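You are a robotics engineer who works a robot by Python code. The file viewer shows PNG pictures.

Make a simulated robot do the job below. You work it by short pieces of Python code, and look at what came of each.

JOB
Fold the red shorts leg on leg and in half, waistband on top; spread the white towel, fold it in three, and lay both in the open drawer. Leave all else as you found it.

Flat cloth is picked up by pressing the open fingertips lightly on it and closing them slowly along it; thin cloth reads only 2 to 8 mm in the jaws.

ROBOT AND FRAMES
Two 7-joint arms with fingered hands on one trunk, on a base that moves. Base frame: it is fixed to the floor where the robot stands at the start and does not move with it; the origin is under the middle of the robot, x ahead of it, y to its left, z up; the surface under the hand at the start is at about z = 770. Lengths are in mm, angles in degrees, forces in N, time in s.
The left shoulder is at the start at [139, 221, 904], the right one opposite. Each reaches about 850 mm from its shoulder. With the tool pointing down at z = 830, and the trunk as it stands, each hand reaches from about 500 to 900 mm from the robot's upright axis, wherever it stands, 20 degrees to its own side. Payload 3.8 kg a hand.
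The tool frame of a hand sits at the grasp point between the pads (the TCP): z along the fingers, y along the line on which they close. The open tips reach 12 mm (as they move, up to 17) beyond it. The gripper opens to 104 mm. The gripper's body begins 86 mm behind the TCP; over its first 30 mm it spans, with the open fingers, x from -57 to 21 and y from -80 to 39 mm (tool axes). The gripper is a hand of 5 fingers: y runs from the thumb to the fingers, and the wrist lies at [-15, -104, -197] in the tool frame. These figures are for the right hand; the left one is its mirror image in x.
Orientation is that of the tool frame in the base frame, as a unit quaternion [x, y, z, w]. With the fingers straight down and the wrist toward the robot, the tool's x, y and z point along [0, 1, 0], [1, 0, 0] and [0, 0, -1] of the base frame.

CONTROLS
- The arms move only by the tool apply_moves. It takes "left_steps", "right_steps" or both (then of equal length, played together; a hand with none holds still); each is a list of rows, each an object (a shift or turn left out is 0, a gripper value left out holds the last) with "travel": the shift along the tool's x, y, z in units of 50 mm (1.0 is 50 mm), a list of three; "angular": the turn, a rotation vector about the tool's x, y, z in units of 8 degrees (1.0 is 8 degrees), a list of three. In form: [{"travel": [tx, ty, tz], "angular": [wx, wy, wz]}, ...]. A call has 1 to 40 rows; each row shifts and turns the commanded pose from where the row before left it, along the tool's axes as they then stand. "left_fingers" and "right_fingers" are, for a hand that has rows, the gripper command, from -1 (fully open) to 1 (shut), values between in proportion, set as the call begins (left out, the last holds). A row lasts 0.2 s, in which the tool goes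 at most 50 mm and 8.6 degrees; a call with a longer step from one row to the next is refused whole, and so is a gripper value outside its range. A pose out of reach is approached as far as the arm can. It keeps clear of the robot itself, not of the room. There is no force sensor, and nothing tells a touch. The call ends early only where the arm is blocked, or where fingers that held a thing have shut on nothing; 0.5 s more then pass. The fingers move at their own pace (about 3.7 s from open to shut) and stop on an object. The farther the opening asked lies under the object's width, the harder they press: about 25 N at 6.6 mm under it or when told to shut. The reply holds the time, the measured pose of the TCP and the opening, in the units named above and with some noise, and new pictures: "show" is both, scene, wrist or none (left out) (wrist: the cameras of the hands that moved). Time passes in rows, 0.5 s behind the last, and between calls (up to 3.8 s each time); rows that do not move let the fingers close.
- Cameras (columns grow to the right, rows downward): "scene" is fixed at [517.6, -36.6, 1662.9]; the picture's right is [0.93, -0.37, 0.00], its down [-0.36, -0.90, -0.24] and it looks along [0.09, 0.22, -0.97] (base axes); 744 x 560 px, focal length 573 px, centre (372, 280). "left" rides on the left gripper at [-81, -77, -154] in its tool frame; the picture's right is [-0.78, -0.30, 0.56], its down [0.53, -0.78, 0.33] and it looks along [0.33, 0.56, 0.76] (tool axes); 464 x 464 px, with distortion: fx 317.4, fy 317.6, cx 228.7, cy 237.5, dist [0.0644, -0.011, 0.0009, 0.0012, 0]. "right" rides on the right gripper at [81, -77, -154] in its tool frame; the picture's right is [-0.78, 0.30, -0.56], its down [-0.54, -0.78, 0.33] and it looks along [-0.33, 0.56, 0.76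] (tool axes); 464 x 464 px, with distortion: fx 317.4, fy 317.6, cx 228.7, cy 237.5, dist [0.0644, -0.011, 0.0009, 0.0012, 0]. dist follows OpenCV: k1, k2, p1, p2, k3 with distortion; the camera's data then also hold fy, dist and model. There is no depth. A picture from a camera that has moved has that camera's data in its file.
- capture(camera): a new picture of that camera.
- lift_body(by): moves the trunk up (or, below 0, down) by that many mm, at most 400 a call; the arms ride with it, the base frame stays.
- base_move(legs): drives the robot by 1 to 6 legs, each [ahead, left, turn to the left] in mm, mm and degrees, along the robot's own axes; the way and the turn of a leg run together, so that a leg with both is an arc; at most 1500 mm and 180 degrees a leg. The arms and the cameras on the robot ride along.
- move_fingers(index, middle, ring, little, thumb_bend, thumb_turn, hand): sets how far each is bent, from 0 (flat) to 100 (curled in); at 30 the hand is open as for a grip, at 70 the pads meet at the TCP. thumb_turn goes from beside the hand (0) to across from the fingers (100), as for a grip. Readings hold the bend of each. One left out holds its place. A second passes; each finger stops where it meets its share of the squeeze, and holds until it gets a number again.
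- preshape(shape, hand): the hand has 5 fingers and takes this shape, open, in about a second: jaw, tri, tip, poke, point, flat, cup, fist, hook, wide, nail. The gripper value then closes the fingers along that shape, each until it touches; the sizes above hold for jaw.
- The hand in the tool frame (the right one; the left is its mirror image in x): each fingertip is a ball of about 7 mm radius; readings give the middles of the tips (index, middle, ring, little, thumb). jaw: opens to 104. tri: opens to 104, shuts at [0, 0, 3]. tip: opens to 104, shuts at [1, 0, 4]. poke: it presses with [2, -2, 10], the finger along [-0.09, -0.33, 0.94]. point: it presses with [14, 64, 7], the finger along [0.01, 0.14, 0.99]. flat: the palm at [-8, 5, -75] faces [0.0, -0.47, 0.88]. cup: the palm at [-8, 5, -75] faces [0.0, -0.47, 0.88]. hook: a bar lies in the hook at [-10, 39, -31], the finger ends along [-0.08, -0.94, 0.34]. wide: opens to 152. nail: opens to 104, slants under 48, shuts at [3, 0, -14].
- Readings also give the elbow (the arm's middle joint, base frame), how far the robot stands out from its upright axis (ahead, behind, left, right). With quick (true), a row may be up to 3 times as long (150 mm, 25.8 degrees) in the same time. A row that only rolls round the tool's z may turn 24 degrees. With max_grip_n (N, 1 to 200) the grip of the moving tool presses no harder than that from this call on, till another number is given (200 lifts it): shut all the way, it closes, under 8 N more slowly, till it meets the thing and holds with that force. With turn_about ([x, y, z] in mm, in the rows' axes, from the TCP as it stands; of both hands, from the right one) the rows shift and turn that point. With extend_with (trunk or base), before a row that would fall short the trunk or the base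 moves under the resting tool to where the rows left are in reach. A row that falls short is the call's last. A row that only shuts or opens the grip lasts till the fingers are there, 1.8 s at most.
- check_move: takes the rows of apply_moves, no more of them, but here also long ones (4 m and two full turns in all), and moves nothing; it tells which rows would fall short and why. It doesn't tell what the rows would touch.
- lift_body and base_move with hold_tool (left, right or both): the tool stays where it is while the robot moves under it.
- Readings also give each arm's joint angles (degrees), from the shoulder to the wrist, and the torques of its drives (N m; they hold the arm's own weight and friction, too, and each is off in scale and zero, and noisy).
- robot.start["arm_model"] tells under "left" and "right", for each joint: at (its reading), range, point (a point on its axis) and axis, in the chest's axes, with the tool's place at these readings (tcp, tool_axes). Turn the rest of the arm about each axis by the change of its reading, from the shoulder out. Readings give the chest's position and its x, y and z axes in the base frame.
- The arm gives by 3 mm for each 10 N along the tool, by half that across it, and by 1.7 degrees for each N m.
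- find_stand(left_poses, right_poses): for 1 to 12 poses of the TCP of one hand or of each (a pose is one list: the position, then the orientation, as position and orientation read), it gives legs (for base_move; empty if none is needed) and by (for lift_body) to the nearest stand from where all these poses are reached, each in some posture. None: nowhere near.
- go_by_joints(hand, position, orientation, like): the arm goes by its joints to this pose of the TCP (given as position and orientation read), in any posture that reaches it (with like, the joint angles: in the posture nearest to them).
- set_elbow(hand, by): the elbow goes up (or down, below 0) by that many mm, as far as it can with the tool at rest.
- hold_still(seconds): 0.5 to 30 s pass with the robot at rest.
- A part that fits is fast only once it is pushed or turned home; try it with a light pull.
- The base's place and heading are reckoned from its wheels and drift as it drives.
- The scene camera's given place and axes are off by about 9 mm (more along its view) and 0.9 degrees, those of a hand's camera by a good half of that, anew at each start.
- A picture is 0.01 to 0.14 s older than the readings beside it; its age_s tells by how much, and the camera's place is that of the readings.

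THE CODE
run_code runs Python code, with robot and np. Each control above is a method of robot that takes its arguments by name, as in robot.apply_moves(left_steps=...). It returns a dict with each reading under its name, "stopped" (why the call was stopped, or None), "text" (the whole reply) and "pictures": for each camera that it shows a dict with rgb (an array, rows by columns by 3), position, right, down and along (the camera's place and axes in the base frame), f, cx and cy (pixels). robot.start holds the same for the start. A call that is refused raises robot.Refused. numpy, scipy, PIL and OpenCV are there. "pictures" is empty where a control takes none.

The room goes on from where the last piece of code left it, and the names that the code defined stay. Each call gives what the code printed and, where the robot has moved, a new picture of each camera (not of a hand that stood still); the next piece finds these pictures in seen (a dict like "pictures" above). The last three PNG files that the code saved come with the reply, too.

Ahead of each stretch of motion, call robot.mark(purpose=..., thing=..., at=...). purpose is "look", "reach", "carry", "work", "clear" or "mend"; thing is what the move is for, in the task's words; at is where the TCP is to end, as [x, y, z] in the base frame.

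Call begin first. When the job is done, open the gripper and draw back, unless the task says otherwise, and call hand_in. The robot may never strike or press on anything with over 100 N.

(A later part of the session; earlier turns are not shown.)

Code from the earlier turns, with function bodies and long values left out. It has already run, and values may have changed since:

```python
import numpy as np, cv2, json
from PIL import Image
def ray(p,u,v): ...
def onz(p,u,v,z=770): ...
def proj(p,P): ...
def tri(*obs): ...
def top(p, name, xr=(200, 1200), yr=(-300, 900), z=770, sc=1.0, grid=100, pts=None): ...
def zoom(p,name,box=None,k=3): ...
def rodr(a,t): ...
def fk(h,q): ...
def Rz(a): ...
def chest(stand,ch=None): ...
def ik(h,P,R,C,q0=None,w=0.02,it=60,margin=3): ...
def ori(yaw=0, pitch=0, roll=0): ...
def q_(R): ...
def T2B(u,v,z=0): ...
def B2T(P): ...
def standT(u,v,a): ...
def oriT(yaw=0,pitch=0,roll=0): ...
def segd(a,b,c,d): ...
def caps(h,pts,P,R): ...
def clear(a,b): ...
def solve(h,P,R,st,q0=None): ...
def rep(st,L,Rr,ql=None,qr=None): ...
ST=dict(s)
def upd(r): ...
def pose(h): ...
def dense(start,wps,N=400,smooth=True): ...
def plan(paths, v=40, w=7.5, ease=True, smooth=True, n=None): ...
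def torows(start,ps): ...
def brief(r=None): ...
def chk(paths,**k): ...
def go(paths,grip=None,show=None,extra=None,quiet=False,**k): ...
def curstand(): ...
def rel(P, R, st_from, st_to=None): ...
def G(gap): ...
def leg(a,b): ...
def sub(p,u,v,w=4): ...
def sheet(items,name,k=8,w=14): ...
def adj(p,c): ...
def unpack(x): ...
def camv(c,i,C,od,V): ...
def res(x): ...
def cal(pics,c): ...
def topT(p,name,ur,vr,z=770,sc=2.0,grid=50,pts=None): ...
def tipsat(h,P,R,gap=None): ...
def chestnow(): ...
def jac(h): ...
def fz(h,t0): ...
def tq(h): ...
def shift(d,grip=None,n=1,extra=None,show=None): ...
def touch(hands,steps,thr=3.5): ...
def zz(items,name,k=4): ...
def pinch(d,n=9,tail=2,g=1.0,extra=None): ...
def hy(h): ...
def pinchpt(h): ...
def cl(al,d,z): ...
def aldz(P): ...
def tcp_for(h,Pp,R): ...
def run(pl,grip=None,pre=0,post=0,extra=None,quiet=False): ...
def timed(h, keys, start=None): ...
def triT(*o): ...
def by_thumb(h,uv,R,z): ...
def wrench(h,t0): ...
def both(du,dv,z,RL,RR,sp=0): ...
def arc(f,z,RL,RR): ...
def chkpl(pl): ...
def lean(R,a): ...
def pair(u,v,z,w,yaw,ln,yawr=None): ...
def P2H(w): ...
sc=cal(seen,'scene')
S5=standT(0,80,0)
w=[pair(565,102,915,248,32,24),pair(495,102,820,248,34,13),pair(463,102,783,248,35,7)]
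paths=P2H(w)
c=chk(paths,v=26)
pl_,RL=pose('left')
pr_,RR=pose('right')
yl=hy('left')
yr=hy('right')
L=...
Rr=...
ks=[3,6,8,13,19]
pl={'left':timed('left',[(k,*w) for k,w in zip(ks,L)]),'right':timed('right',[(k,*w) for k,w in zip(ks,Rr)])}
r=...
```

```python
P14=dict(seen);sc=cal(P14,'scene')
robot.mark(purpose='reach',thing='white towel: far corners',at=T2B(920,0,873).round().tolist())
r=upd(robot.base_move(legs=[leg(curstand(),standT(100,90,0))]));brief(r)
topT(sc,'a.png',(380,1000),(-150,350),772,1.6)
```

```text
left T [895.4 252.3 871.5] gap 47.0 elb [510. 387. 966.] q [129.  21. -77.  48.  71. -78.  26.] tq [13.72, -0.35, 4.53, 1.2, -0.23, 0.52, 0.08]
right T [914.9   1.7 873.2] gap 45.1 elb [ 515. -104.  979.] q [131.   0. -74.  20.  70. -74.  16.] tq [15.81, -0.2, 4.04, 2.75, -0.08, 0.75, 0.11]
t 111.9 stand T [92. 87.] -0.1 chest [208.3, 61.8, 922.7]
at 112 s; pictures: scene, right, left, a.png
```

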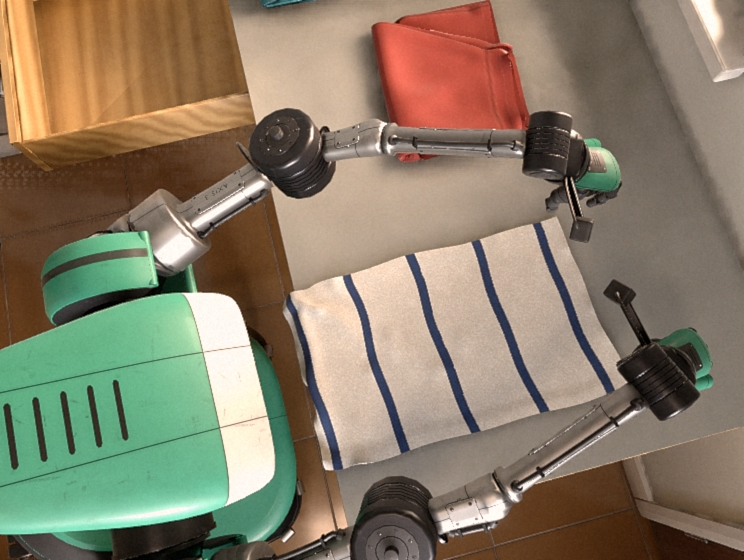

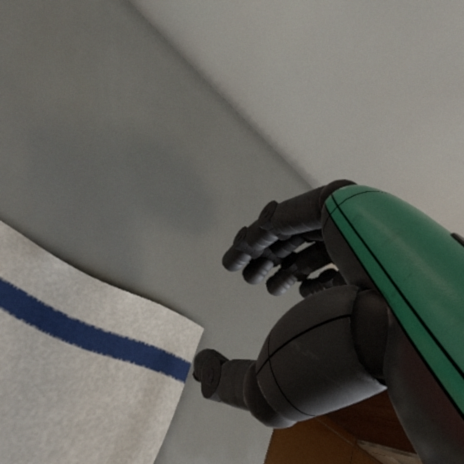

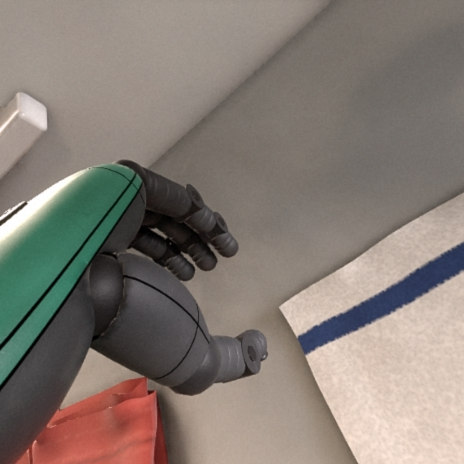

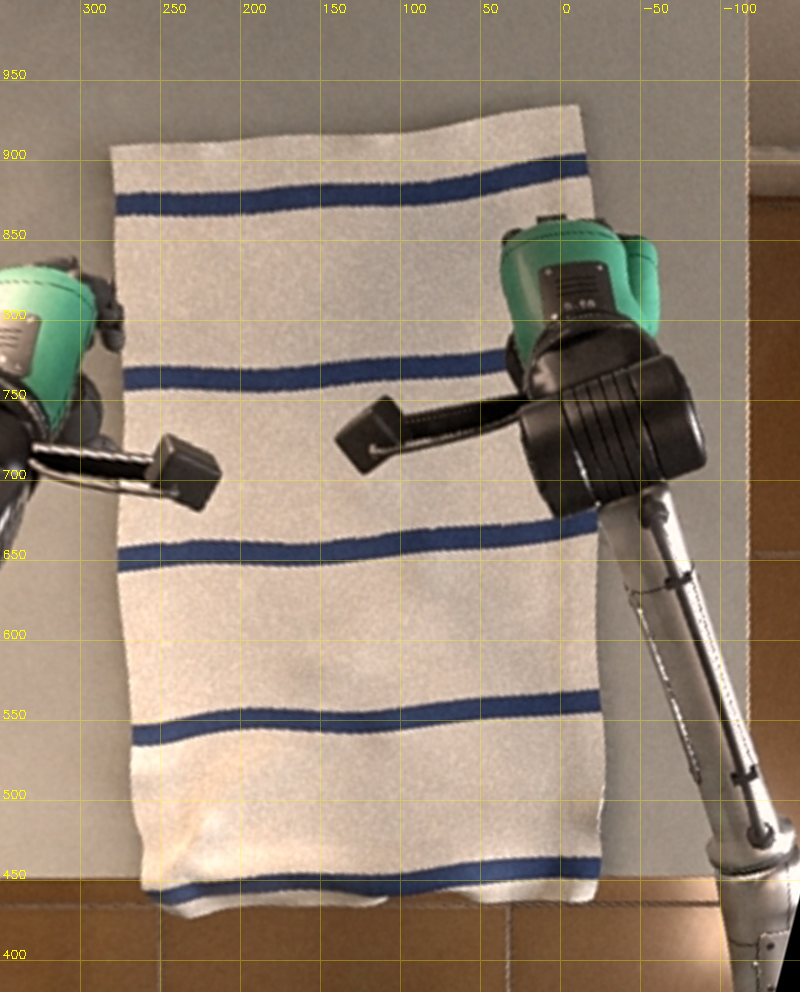

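```python
P15=dict(seen);lc=cal(P15,'left');rc=cal(P15,'right')
FL=B2T(onz(lc,278.5,307,773));FR=B2T(onz(rc,204,328,773));print(FL,FR)
RL=oriT(2,-3);RR=oriT(6,-3)
GL=by_thumb('left',(FL[0]-40,FL[1]-22),RL,787);GR=by_thumb('right',(FR[0]-42,FR[1]+19),RR,787)
print(B2T(GL),B2T(GR),[B2T(t).round() for t in tipsat('left',GL,RL)],[B2T(t).round() for t in tipsat('right',GR,RR)])
a=topT(lc,None,(830,990),(160,330),773,3.5,pts=[B2T(t) for t in tipsat('left',GL,RL)])
b=topT(rc,None,(830,990),(-70,100),773,3.5,pts=[B2T(t) for t in tipsat('right',GR,RR)])
Image.fromarray(np.hstack([a,b])).save('plan.png')
paths={'left':[(GL+[0,0,30],RL),(GL,RL)],'right':[(GR+[0,0,30],RR),(GR,RR)]}
c=chk(paths,v=20)
```

```text
[907.84827017 263.95324554 773.        ] [931.09873853 -36.51822815 773.        ]
[899.64594428 242.96358383 787.        ] [919.47302862 -14.52686327 787.        ] [array([930., 238., 781.]), array([929., 255., 782.]), array([929., 271., 786.]), array([932., 287., 797.]), array([868., 242., 786.])] [array([949.,  -5., 782.]), array([951., -23., 781.]), array([952., -39., 784.]), array([957., -52., 798.]), array([889., -18., 785.])]
6 rows: every row is in reach
left fingertips at the last pose, as now bent (base frame): [[952.0, 112.0, 783.0], [954.0, 129.0, 783.0], [957.0, 145.0, 787.0], [961.0, 160.0, 799.0], [892.0, 124.0, 787.0]]
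right fingertips at the last pose, as now bent (base frame): [[940.0, -131.0, 782.0], [940.0, -148.0, 782.0], [939.0, -164.0, 785.0], [942.0, -179.0, 798.0], [879.0, -135.0, 786.0]]
at 112 s; pictures: scene, plan.png
```

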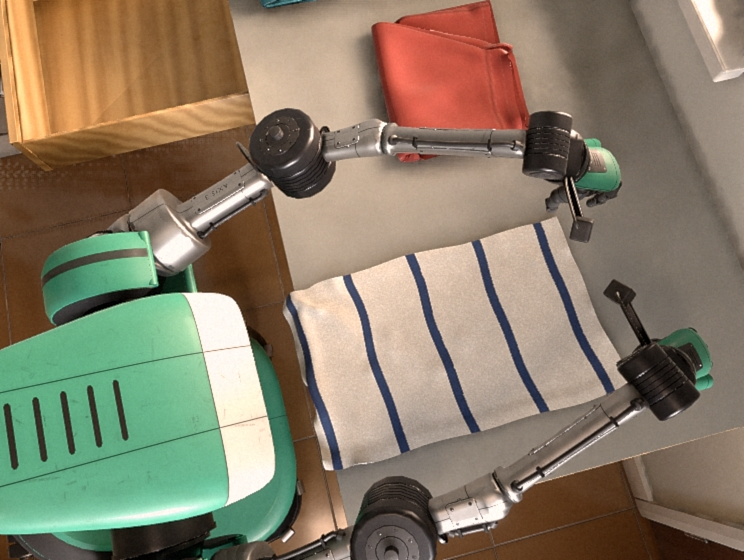

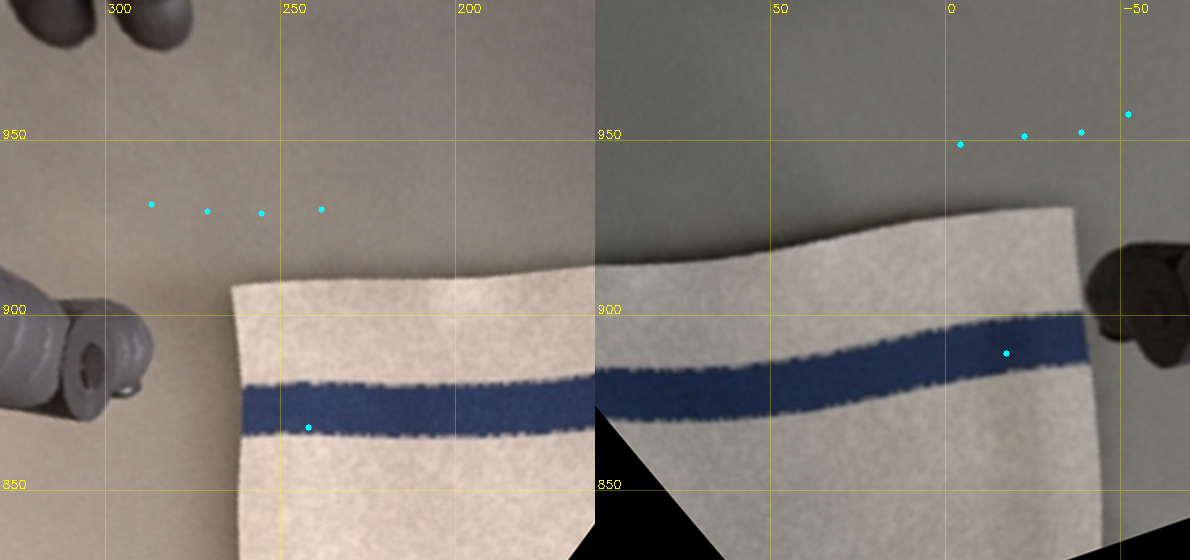

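```python
robot.mark(purpose='reach',thing='white towel: far corners',at=GR.round().tolist())
r=go(paths,v=20,quiet=True)
T0=touch(['left','right'],[5,2.5,2,2],thr=3)
r=pinch({'left':-17*hy('left')+[0,0,-0.5],'right':-17*hy('right')+[0,0,-0.5]},n=8,tail=3)
print(ST['left_fingertips'],ST['right_fingertips'])
for h in T0:print(h,fz(h,T0[h]),B2T(pinchpt(h)).round())
```

```text
left z 783.6 F 1.0 [53.0, 52.0, 52.0, 52.0, 51.0, 100.0] | right z 782.6 F -0.1 [52.0, 52.0, 52.0, 52.0, 53.0, 100.0] | 
left z 781.3 F 0.9 [53.0, 52.0, 52.0, 52.0, 51.0, 100.0] | right z 781.4 F 3.3 [52.0, 52.0, 52.0, 52.0, 53.0, 100.0] | 
left z 778.5 F 0.1 [53.0, 52.0, 52.0, 52.0, 51.0, 100.0] | 
left z 777.2 F 0.7 [53.0, 52.0, 52.0, 52.0, 51.0, 100.0] | 
left T [881.6 239.2 778.5] gap 0.0 elb [506. 416. 923.] q [120.  27. -81.  62.  66. -73.  39.] tq [11.87, 2.16, 4.16, -0.05, -0.76, -0.43, -0.17]
right T [902.1 -16.5 781. ] gap 0.0 elb [ 520. -186.  921.] q [119.  16. -76.  48.  67. -71.  27.] tq [14.72, 0.08, 6.97, 0.6, -0.27, 0.04, -0.02]
t 119.4 stand T [92. 87.] -0.1 chest [206.2, 61.5, 923.5]
[[-5.2, 3.0, 3.8], [13.8, 3.9, 4.8], [27.3, -0.4, 1.8], [42.1, 1.3, -13.7], [2.8, -4.9, 3.3]] [[5.0, 3.8, 4.6], [-11.6, 2.1, 3.8], [-27.0, -0.2, 0.7], [-43.0, 2.1, -11.6], [1.1, -3.9, 2.4]]
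left 3.7567539768787532 [881. 243. 775.]
right 3.017295688246788 [902. -18. 778.]
at 120 s; pictures: scene, right, left
```

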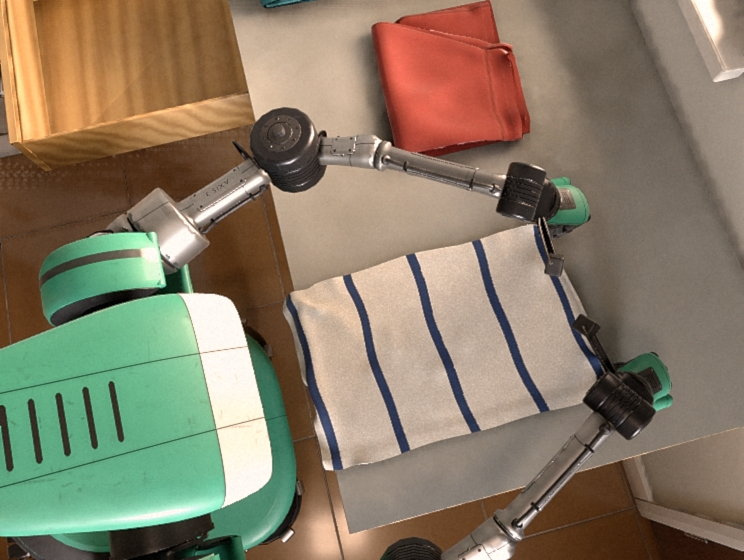

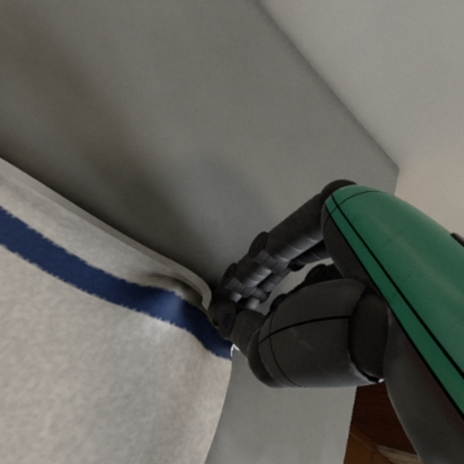

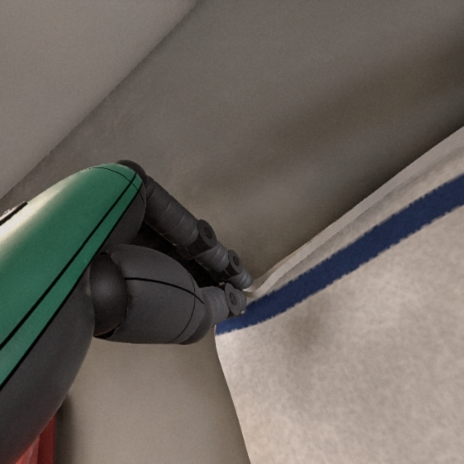

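```python
zz([(seen['left'],(170,230,330,380)),(seen['right'],(130,230,290,380))],'z.png',k=4.5)
pl0=B2T(pinchpt('left'));pr0=B2T(pinchpt('right'))
def pr2(dl,z,RL,RR,dv=0):
    return (tcp_for('left',T2B(pl0[0]+dl,pl0[1]+dv,z),RL),RL),(tcp_for('right',T2B(pr0[0]+dl,pr0[1]+dv,z),RR),RR)
w=[pr2(-5,805,oriT(2,0),oriT(6,0)),pr2(-45,865,oriT(2,6),oriT(6,6),-1)]
robot.mark(purpose='work',thing='white towel: fold in three',at=w[-1][1][0].round().tolist())
r=go(P2H(w),v=20)
```

```text
left T [837.4 240.6 866.6] gap 0.0 elb [482. 459. 948.] q [126.  36. -77.  82.  63. -80.  47.] tq [12.34, -0.94, 6.46, -0.15, -0.57, 0.31, -0.05]
right T [857.4 -16.9 866.6] gap 0.0 elb [ 499. -246.  944.] q [124.  28. -74.  74.  63. -76.  39.] tq [15.01, -0.87, 10.86, 0.2, -0.25, 0.53, 0.03]
t 121.6 stand T [92. 87.] -0.1 chest [207.0, 61.7, 923.6]
at 122 s; pictures: scene, right, left, z.png
```

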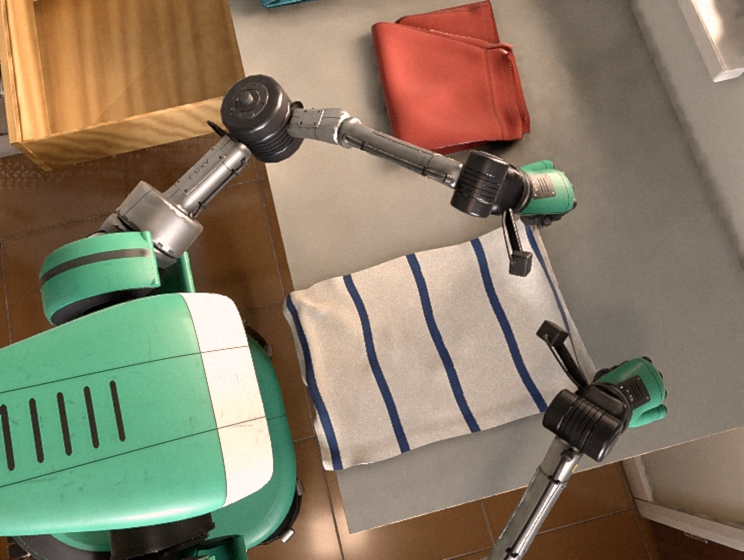

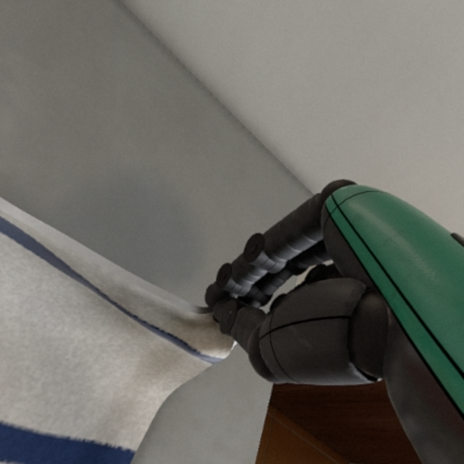

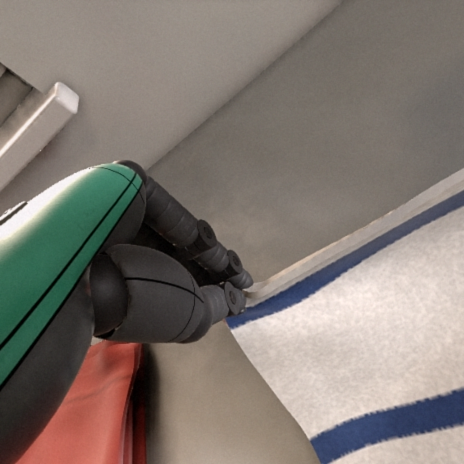

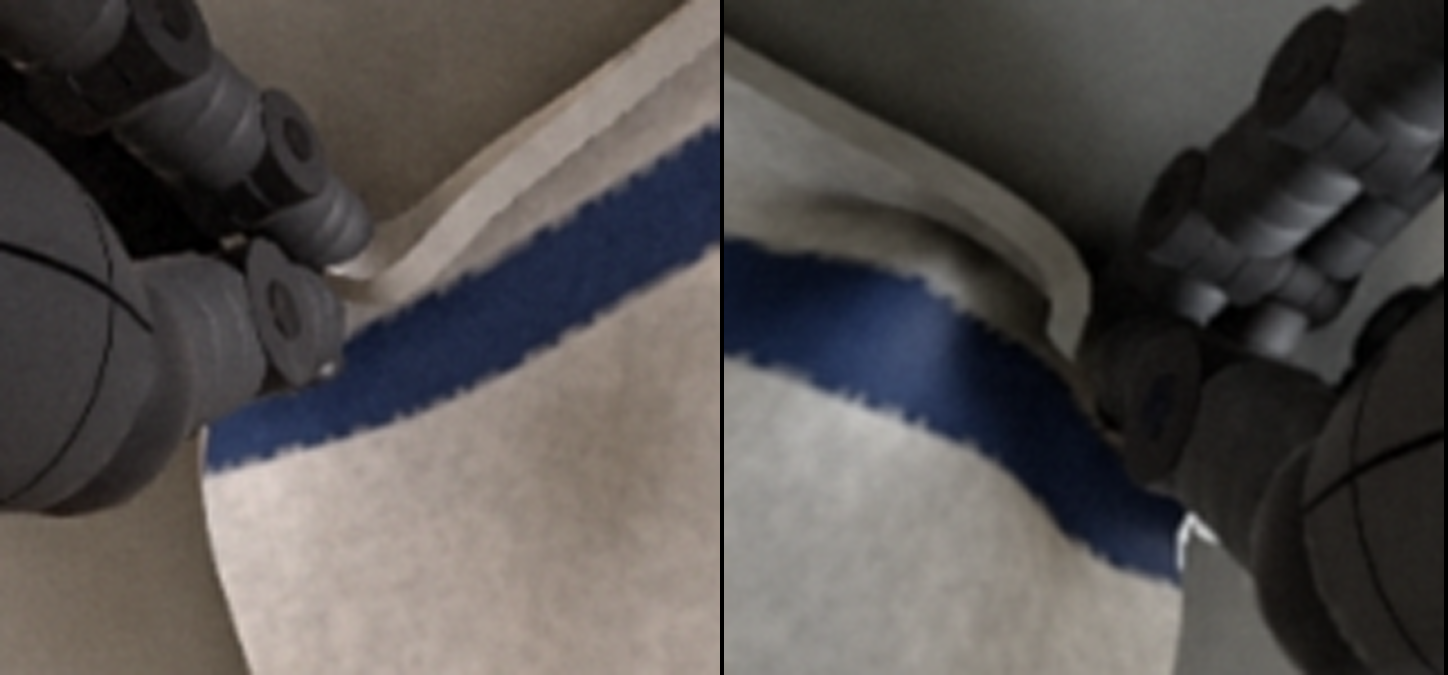

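```python
D=604-pl0[0]
w=[pr2(D*.48,893,oriT(0,8),oriT(5,8),-5),pr2(D*.77,860,oriT(-2,8),oriT(5,8),-8),pr2(D*.94,815,oriT(-3,8),oriT(5,8),-10),pr2(D,787,oriT(-3,8),oriT(5,8),-10)]
paths=P2H(w);c=chk(paths,v=24)
if 'every row' in c['text']:
    robot.mark(purpose='work',thing='white towel: fold in three',at=w[-1][1][0].round().tolist())
    r=go(paths,v=24)
    topT(cal({'scene':robot.capture(camera='scene')['pictures']['scene']},'scene'),'a.png',(380,850),(-150,350),775,1.8)
```

```text
14 rows: every row is in reach
left fingertips at the last pose, as now bent (base frame): [[631.0, 142.0, 787.0], [636.0, 161.0, 785.0], [633.0, 175.0, 790.0], [635.0, 190.0, 804.0], [625.0, 151.0, 787.0]]
right fingertips at the last pose, as now bent (base frame): [[619.0, -103.0, 786.0], [616.0, -121.0, 786.0], [613.0, -138.0, 788.0], [613.0, -154.0, 801.0], [613.0, -110.0, 789.0]]
left T [602.8 229.7 791.8] gap 0.0 elb [380. 563. 918.] q [120.  66. -77. 143.  59. -86.  74.] tq [6.14, -0.71, 4.25, -1.1, -0.24, -0.39, -0.15]
right T [623.4 -28.  791.7] gap 0.0 elb [ 409. -366.  908.] q [116.  58. -74. 137.  57. -87.  72.] tq [6.24, -0.59, 6.59, -0.81, -0.23, -0.34, 0.04]
t 125.0 stand T [92. 87.] -0.1 chest [206.6, 61.7, 923.3]
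at 125 s; pictures: scene, right, left, a.png
```

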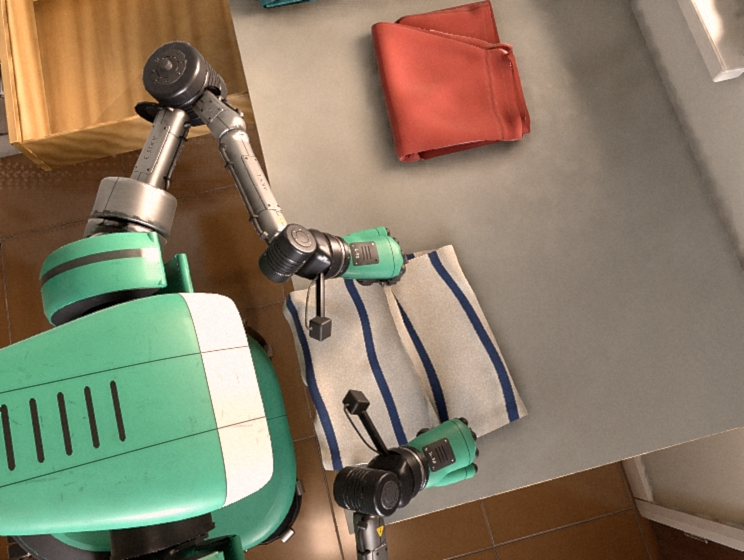

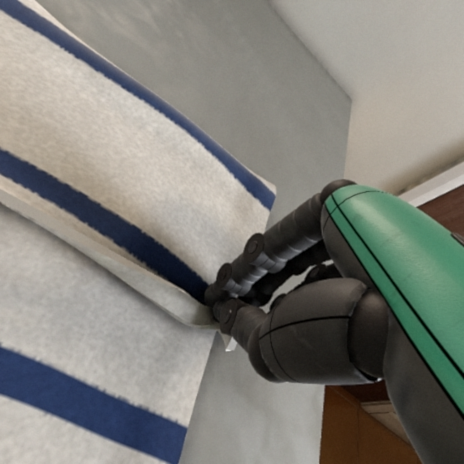

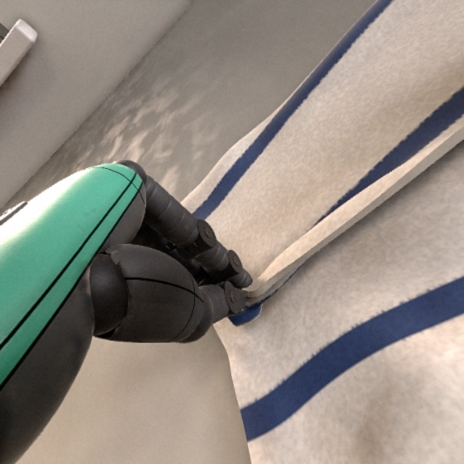

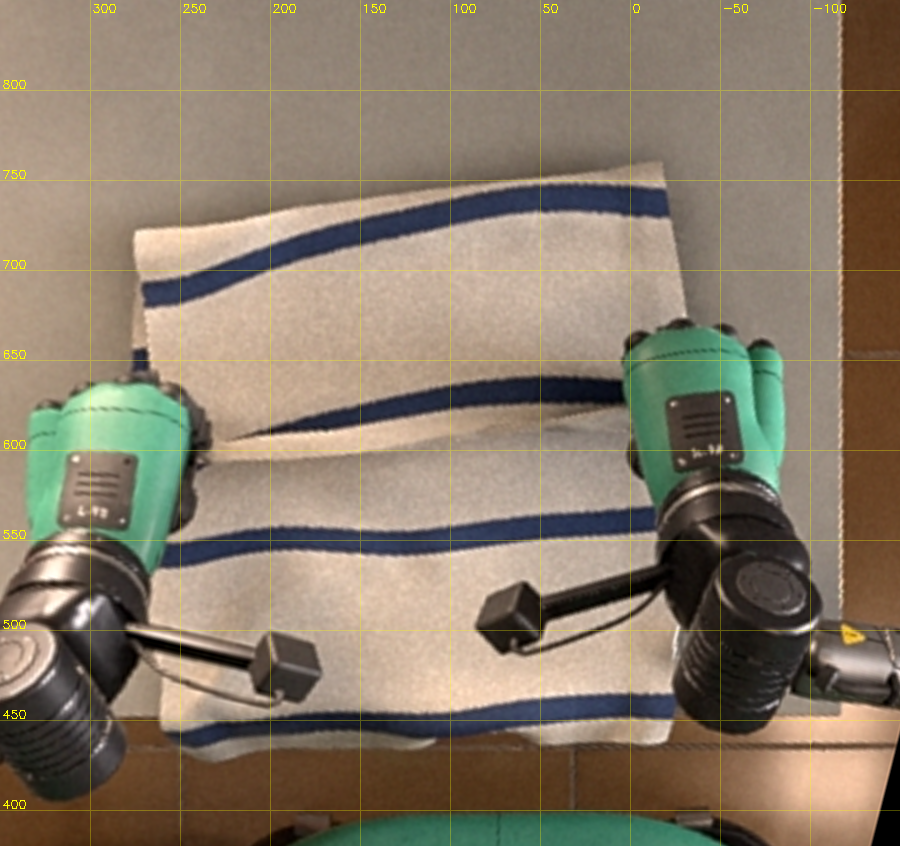

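```python
P16=dict(seen)
zz([(P16['left'],(160,130,400,380)),(P16['right'],(60,150,300,400))],'z.png',k=3.3)
lc=cal(P16,'left');rc=cal(P16,'right')
a=topT(lc,None,(520,780),(100,320),777,2.6)
b=topT(rc,None,(520,780),(-100,120),777,2.6)
Image.fromarray(np.hstack([a,b])).save('plan.png')
print(ST['left_fingertips'],ST['right_fingertips'],B2T(pinchpt('left')),B2T(pinchpt('right')))
```

```text
[[-6.0, 3.7, 4.5], [14.2, 5.9, 6.4], [27.3, -0.4, 1.8], [42.1, 1.3, -13.7], [1.7, -2.8, 3.0]] [[7.7, 3.8, 4.0], [-9.8, 2.2, 4.2], [-27.0, -0.2, 0.7], [-43.0, 2.1, -11.6], [0.9, -1.2, -0.7]] [604.5608235  232.54994533 787.76005188] [624.50787377 -27.97033629 790.14085791]
at 125 s; pictures: z.png, plan.png
```

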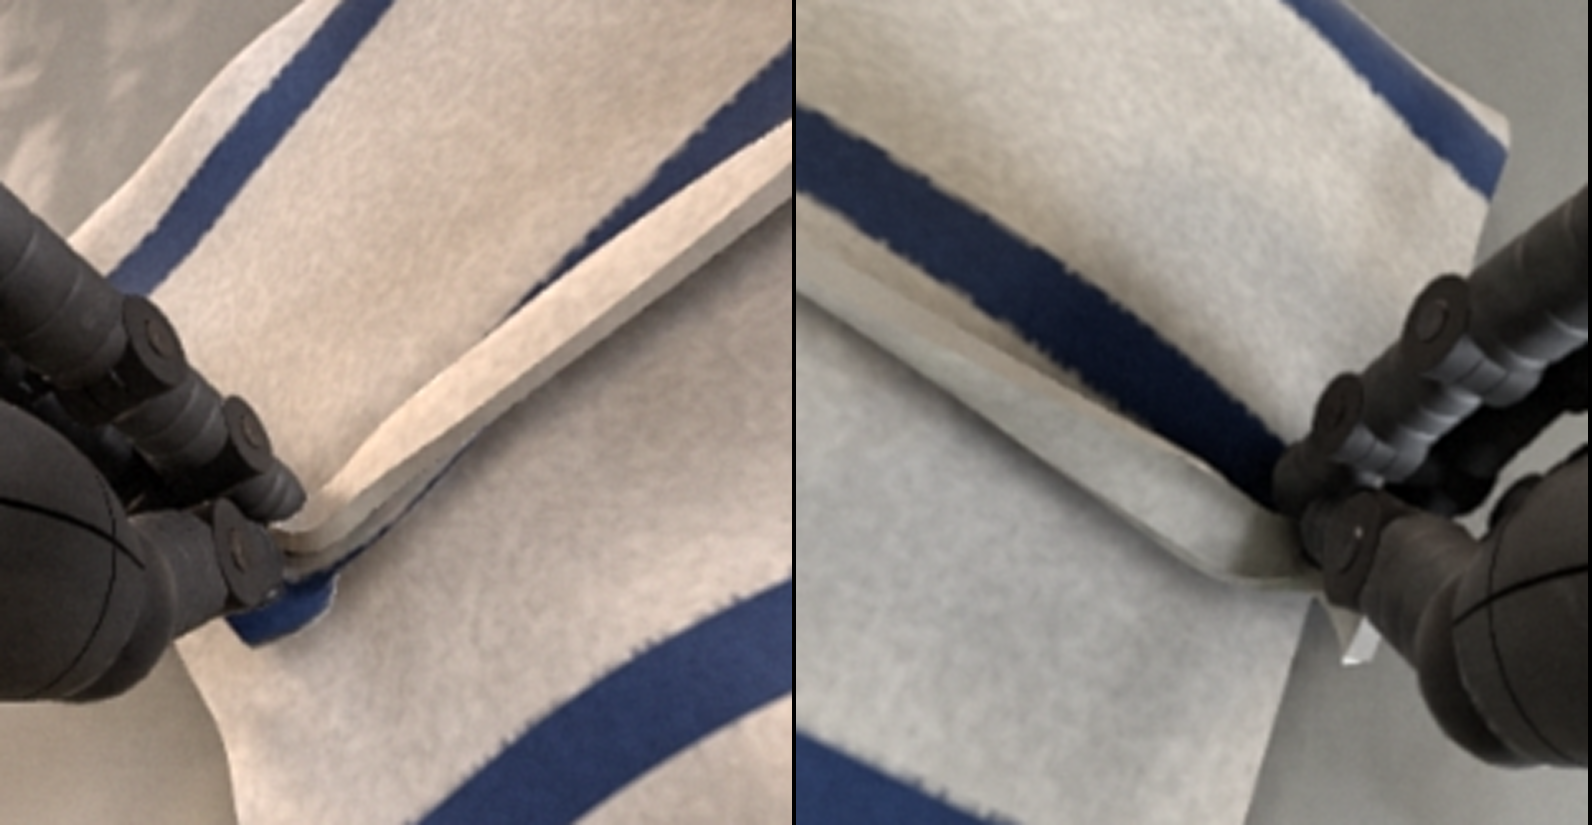

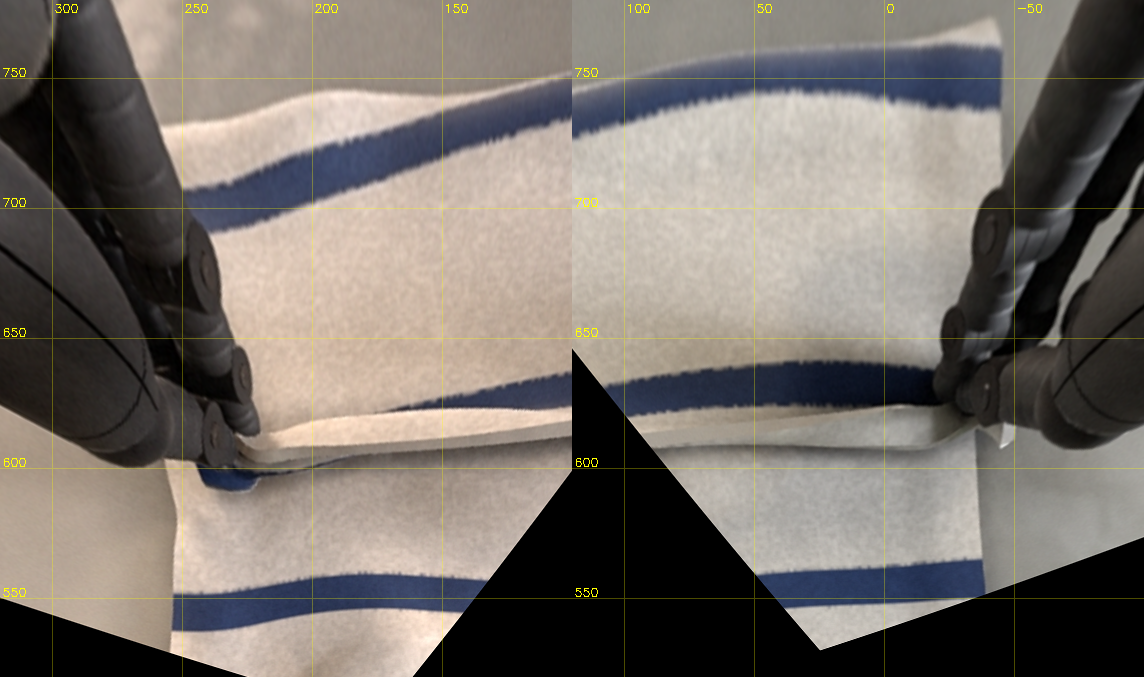

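```python
pl0=B2T(pinchpt('left'));pr0=B2T(pinchpt('right'))
def two(a,b,RL,RR): return (tcp_for('left',T2B(*a),RL),RL),(tcp_for('right',T2B(*b),RR),RR)
RL=oriT(-2,14);RR=oriT(4,14)
w=[two((630,234,850),(645,-27,850),RL,RR),two((700,237,900),(708,-24,900),RL,RR),two((668,236,850),(672,-25,850),RL,RR),two((647,236,812),(650,-25,812),RL,RR),two((638,236,790),(641,-25,790),RL,RR)]
paths=P2H(w);c=chk(paths,v=22)
if 'every row' in c['text']:
    robot.mark(purpose='mend',thing='white towel: fold in three',at=w[-1][1][0].round().tolist())
    r=go(paths,v=22)
    topT(cal({'scene':robot.capture(camera='scene')['pictures']['scene']},'scene'),'a.png',(380,850),(-150,350),775,1.8)
```

```text
15 rows: every row is in reach
left fingertips at the last pose, as now bent (base frame): [[665.0, 141.0, 790.0], [670.0, 160.0, 788.0], [666.0, 174.0, 792.0], [666.0, 189.0, 805.0], [660.0, 150.0, 789.0]]
right fingertips at the last pose, as now bent (base frame): [[636.0, -102.0, 786.0], [633.0, -120.0, 786.0], [630.0, -137.0, 788.0], [627.0, -153.0, 801.0], [630.0, -109.0, 789.0]]
left T [635.3 233.2 793.9] gap 0.0 elb [382. 563. 915.] q [119.  65. -79. 141.  51. -82.  74.] tq [6.72, 0.18, 4.73, -0.71, -0.56, -0.44, -0.13]
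right T [639.3 -25.7 790.2] gap 0.0 elb [ 410. -366.  904.] q [115.  58. -76. 138.  49. -85.  75.] tq [7.33, 0.13, 8.64, -1.17, -0.49, -0.05, 0.0]
t 128.4 stand T [92. 87.] -0.1 chest [206.8, 61.6, 923.1]
at 129 s; pictures: scene, right, left, a.png
```

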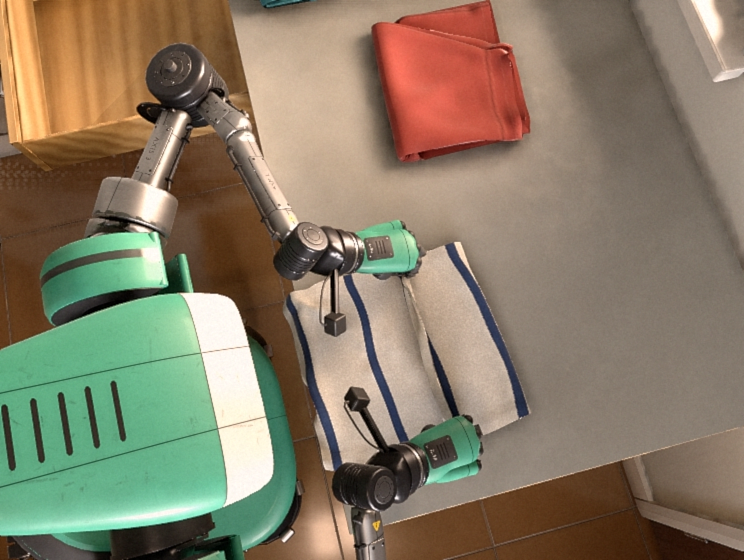

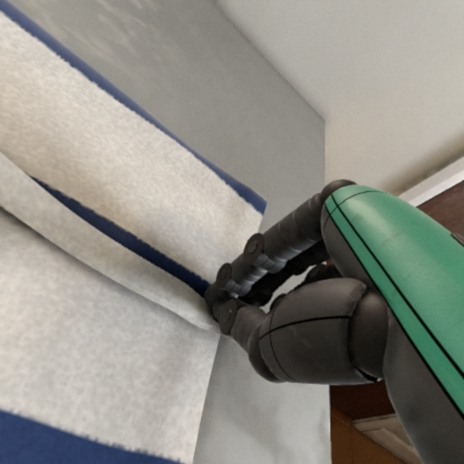

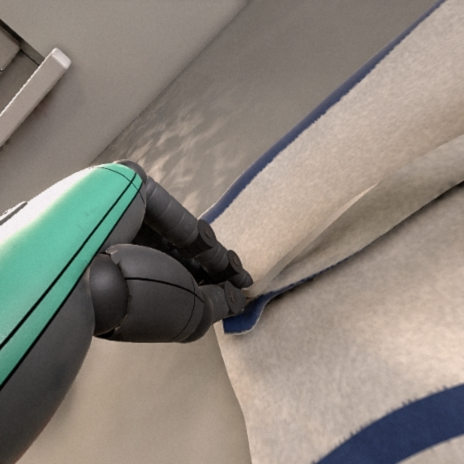

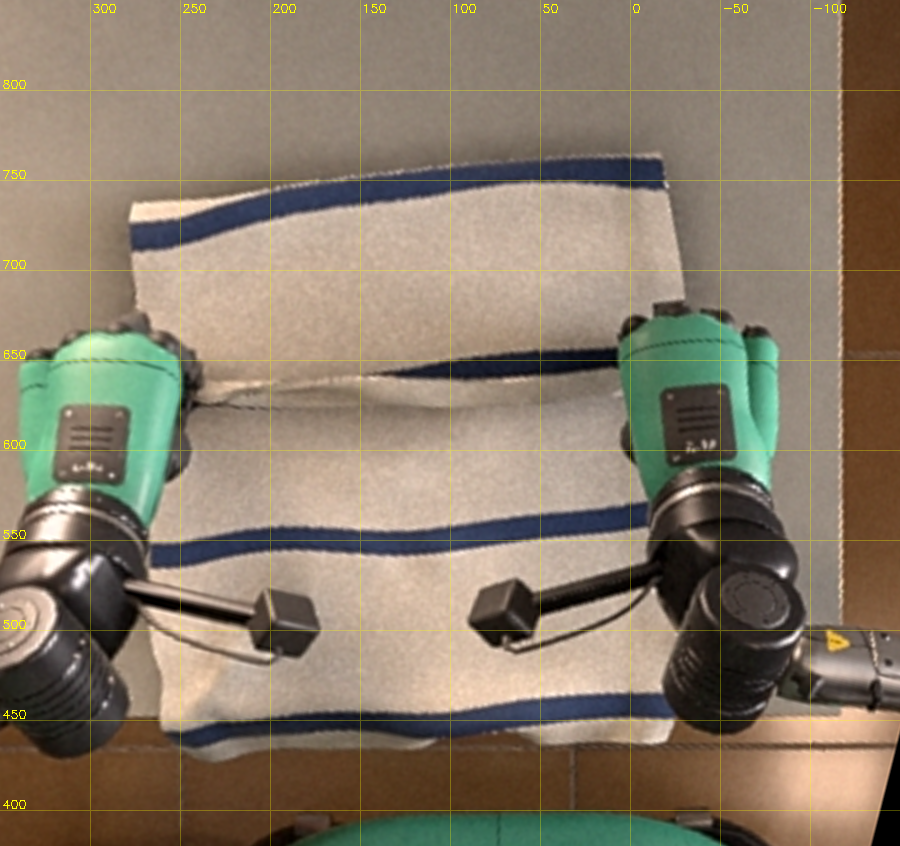

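```python
pl_,RL=pose('left');pr_,RR=pose('right')
a0=oriT(-2,9);a1=oriT(-3,-4);b0=oriT(4,9);b1=oriT(4,-4)
L=[(pl_+T2B(-14,0,-1),a0),(pl_+T2B(-58,0,0),a1),(pl_+T2B(-64,0,25),a1),(T2B(580,232,860),oriT(-5,0))]
Rr=[(pr_+T2B(-14,0,1),b0),(pr_+T2B(-55,0,3),b1),(pr_+T2B(-60,0,28),b1),(T2B(590,-25,860),oriT(6,0))]
ks=[4,10,12,15]
pl={'left':timed('left',[(k,*w) for k,w in zip(ks,L)]),'right':timed('right',[(k,*w) for k,w in zip(ks,Rr)])}
if chkpl(pl):
    robot.mark(purpose='clear',thing='white towel',at=Rr[-1][0].round().tolist())
    r=run(pl,grip={'left':G(46),'right':G(46)},pre=3)
```

```text
['every row is in reach']
left T [580.9 232.5 858.8] gap 46.4 elb [388. 555. 948.] q [129.  62. -70. 135.  81. -94.  67.] tq [7.47, -1.66, 5.32, -2.04, -0.73, 0.05, 0.09]
right T [590.8 -24.7 859.3] gap 46.4 elb [ 422. -353.  944.] q [125.  54. -67. 132.  78. -96.  69.] tq [8.99, -0.59, 10.12, -2.41, -0.43, 0.29, 0.11]
t 133.4 stand T [92. 87.] -0.1 chest [206.8, 61.9, 923.7]
at 133 s; pictures: scene, right, left
```

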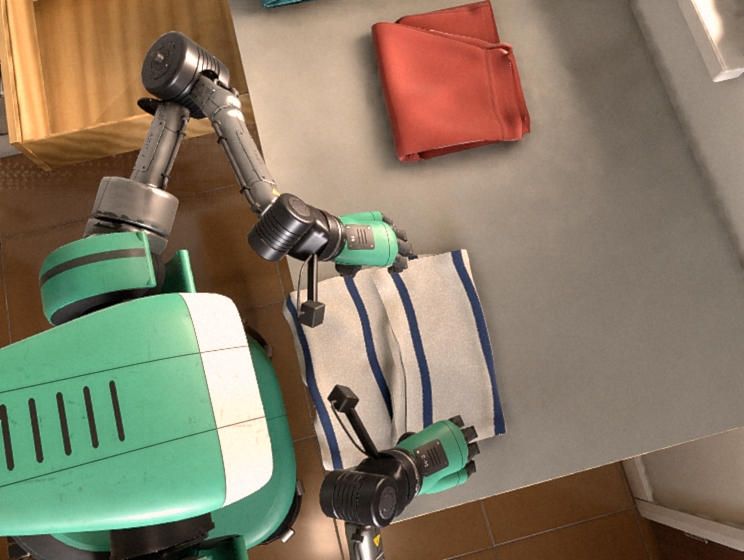

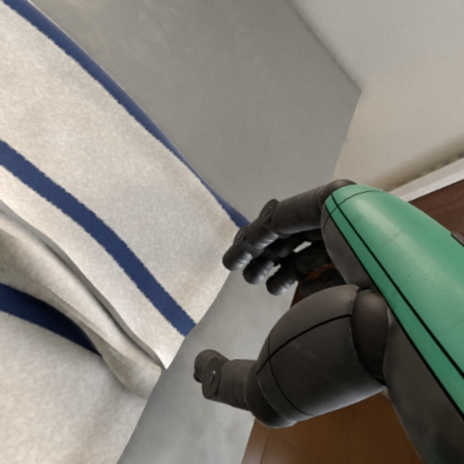

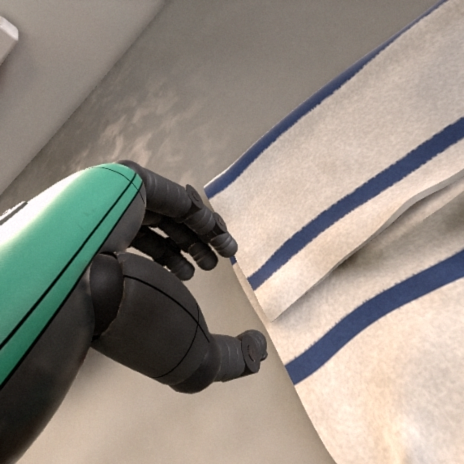

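```python
P17=dict(seen)
topT(cal(P17,'scene'),'a.png',(380,850),(-150,350),777,1.8)
lc=cal(P17,'left');rc=cal(P17,'right')
a=topT(lc,None,(480,780),(60,320),777,2.6)
b=topT(rc,None,(480,780),(-100,160),777,2.6)
Image.fromarray(np.hstack([a,b])).save('plan.png')
```

```text
at 133 s; pictures: a.png, plan.png
```

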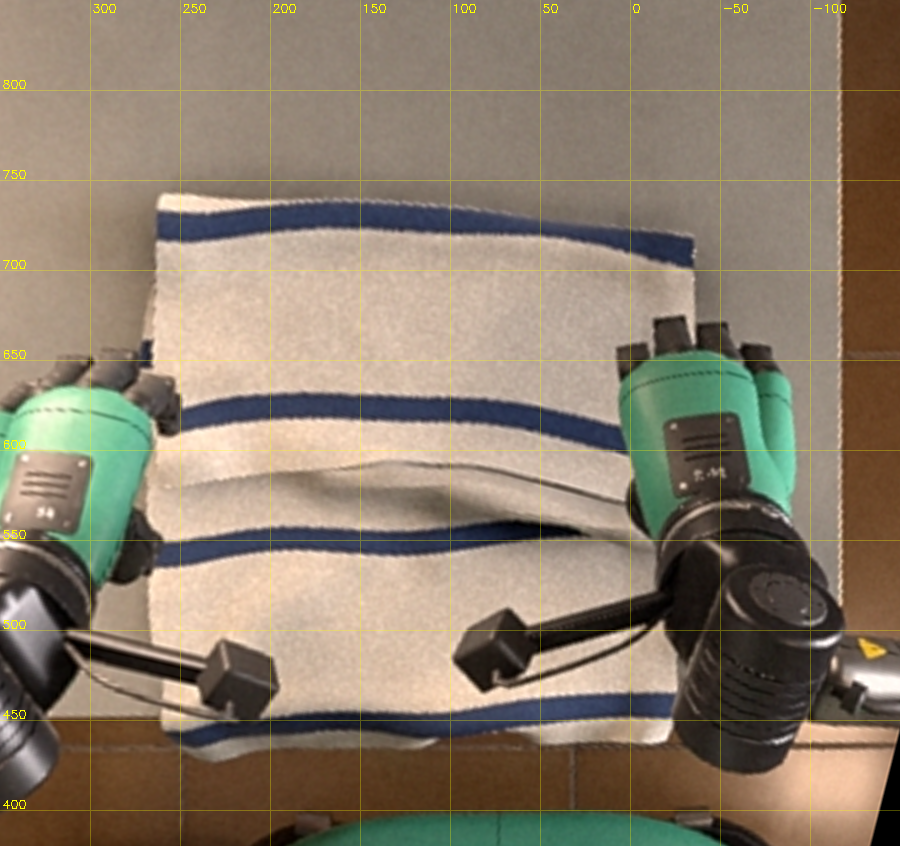

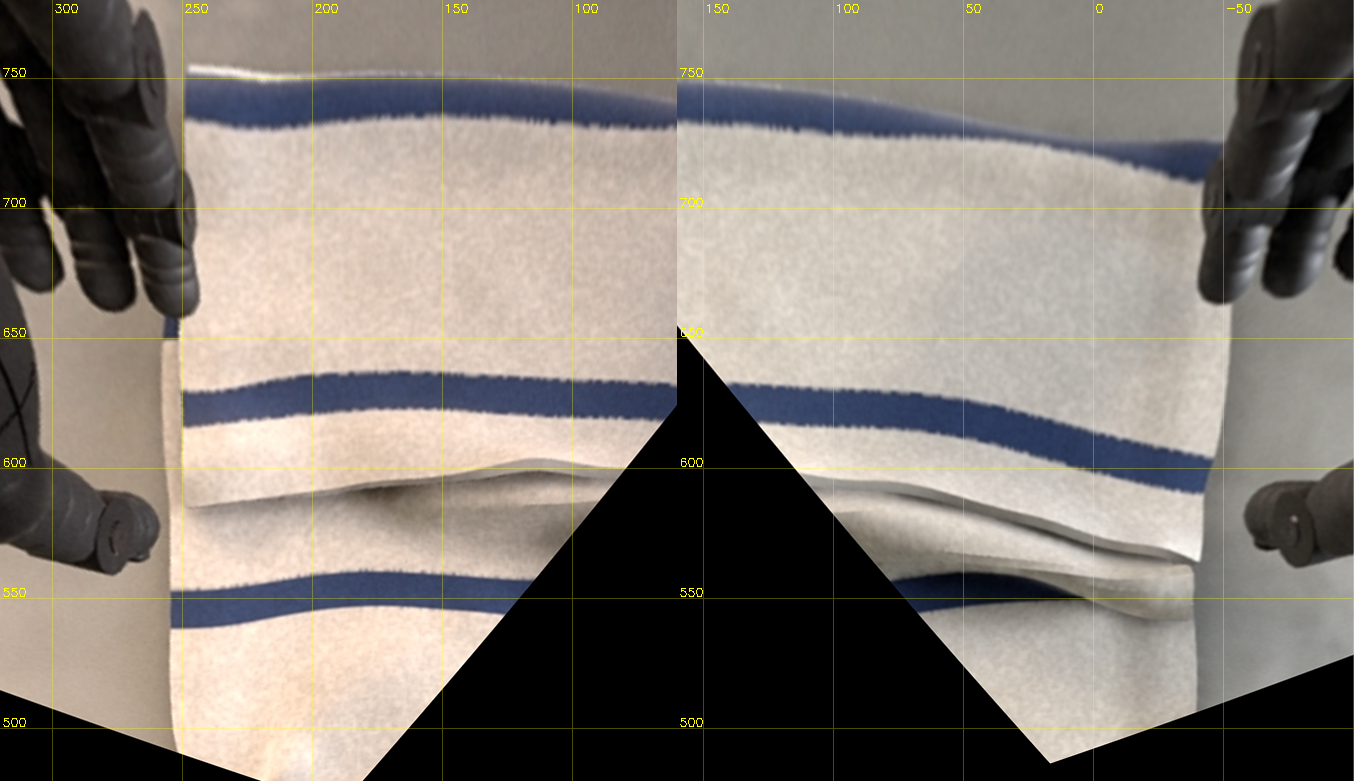

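```python
RL=oriT(-3,1);RR=oriT(4,1)
GL=T2B(668,205,795);GR=T2B(650,-2,795)
paths={'left':[(T2B(640,215,835),oriT(-12,1)),(GL,oriT(-16,1))],'right':[(T2B(630,-10,835),oriT(12,1)),(GR,oriT(16,1))]}
c=chk(paths,v=22)
if 'every row' in c['text']:
    robot.mark(purpose='mend',thing='white towel',at=T2B(740,0,790).round().tolist())
    r=go(paths,v=22,quiet=True)
    T0=touch(['left','right'],[5,2.5,2.5,2,2],thr=2.0)
    brief()
```

```text
7 rows: every row is in reach
left fingertips at the last pose, as now bent (base frame): [[714.0, 97.0, 791.0], [721.0, 112.0, 791.0], [728.0, 127.0, 795.0], [735.0, 141.0, 807.0], [661.0, 127.0, 791.0]]
right fingertips at the last pose, as now bent (base frame): [[673.0, -78.0, 791.0], [675.0, -95.0, 791.0], [678.0, -111.0, 794.0], [683.0, -126.0, 807.0], [613.0, -93.0, 791.0]]
left z 789.8 F -0.7 [53.0, 52.0, 52.0, 53.0, 52.0, 100.0] | right z 789.5 F -0.5 [52.0, 52.0, 52.0, 52.0, 53.0, 100.0] | 
left z 787.5 F 0.2 [53.0, 52.0, 52.0, 53.0, 52.0, 100.0] | right z 787.7 F -0.0 [52.0, 52.0, 52.0, 52.0, 53.0, 100.0] | 
left z 785.8 F 1.5 [53.0, 52.0, 52.0, 53.0, 52.0, 100.0] | right z 786.5 F 2.9 [52.0, 53.0, 52.0, 52.0, 52.0, 100.0] | 
left z 784.9 F 2.0 [52.0, 52.0, 52.0, 53.0, 52.0, 100.0] | 
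left T [668.  204.8 784.9] gap 45.4 elb [420. 535. 916.] q [119.  56. -78. 123.  68. -77.  52.] tq [8.2, -0.58, 5.3, -0.23, -0.27, 0.08, 0.03]
right T [650.   -2.3 786.7] gap 45.4 elb [ 435. -344.  908.] q [116.  52. -74. 125.  66. -82.  56.] tq [8.54, -0.2, 9.04, -0.72, -0.14, 0.01, 0.08]
t 137.8 stand T [92. 87.] -0.1 chest [206.8, 62.0, 922.7]
at 138 s; pictures: scene, right, left
```

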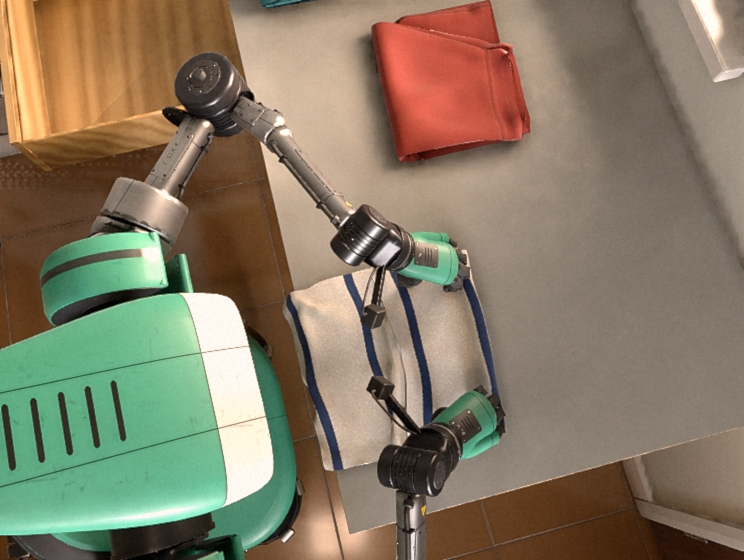

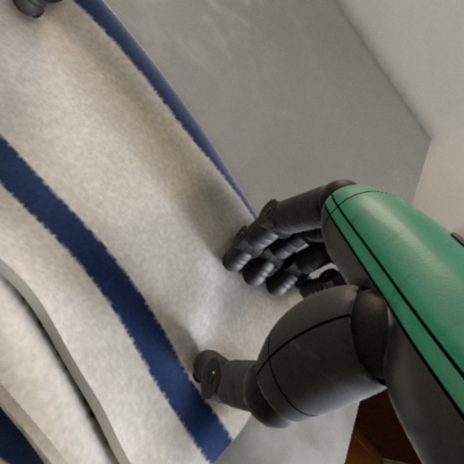

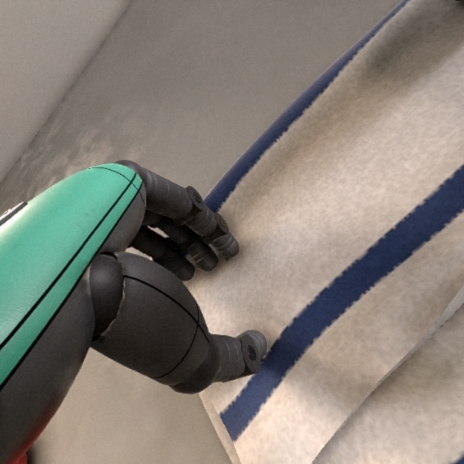

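```python
pl_,RL=pose('left');pr_,RR=pose('right')
RL2=Rz(4)@RL;RR2=Rz(4)@RR
pl={'left':timed('left',[(3,pl_+T2B(2,3,0),RL),(10,pl_+T2B(60,10,-0.5),RL2),(11,pl_+T2B(60,10,3),RL2),(14,pl_+T2B(50,12,60),RL2)]),
    'right':timed('right',[(3,pr_+T2B(26,3,0),RR),(10,pr_+T2B(92,10,-0.5),RR2),(11,pr_+T2B(92,10,3),RR2),(14,pr_+T2B(80,8,60),RR2)])}
if chkpl(pl):
    r=run(pl)
    topT(cal({'scene':robot.capture(camera='scene')['pictures']['scene']},'scene'),'a.png',(400,880),(-150,350),775,1.8)
```

```text
['every row is in reach']
left T [718.4 216.4 842.2] gap 44.8 elb [442. 514. 935.] q [124.  50. -75. 109.  72. -82.  47.] tq [10.52, -1.52, 6.74, -0.86, -0.49, 0.27, 0.02]
right T [729.8   5.2 844.5] gap 46.4 elb [ 468. -306.  927.] q [120.  42. -71. 103.  72. -81.  40.] tq [12.07, -1.67, 11.98, -0.53, -0.25, 0.58, 0.07]
t 141.2 stand T [92. 87.] -0.1 chest [207.5, 61.8, 923.0]
at 141 s; pictures: scene, right, left, a.png
```

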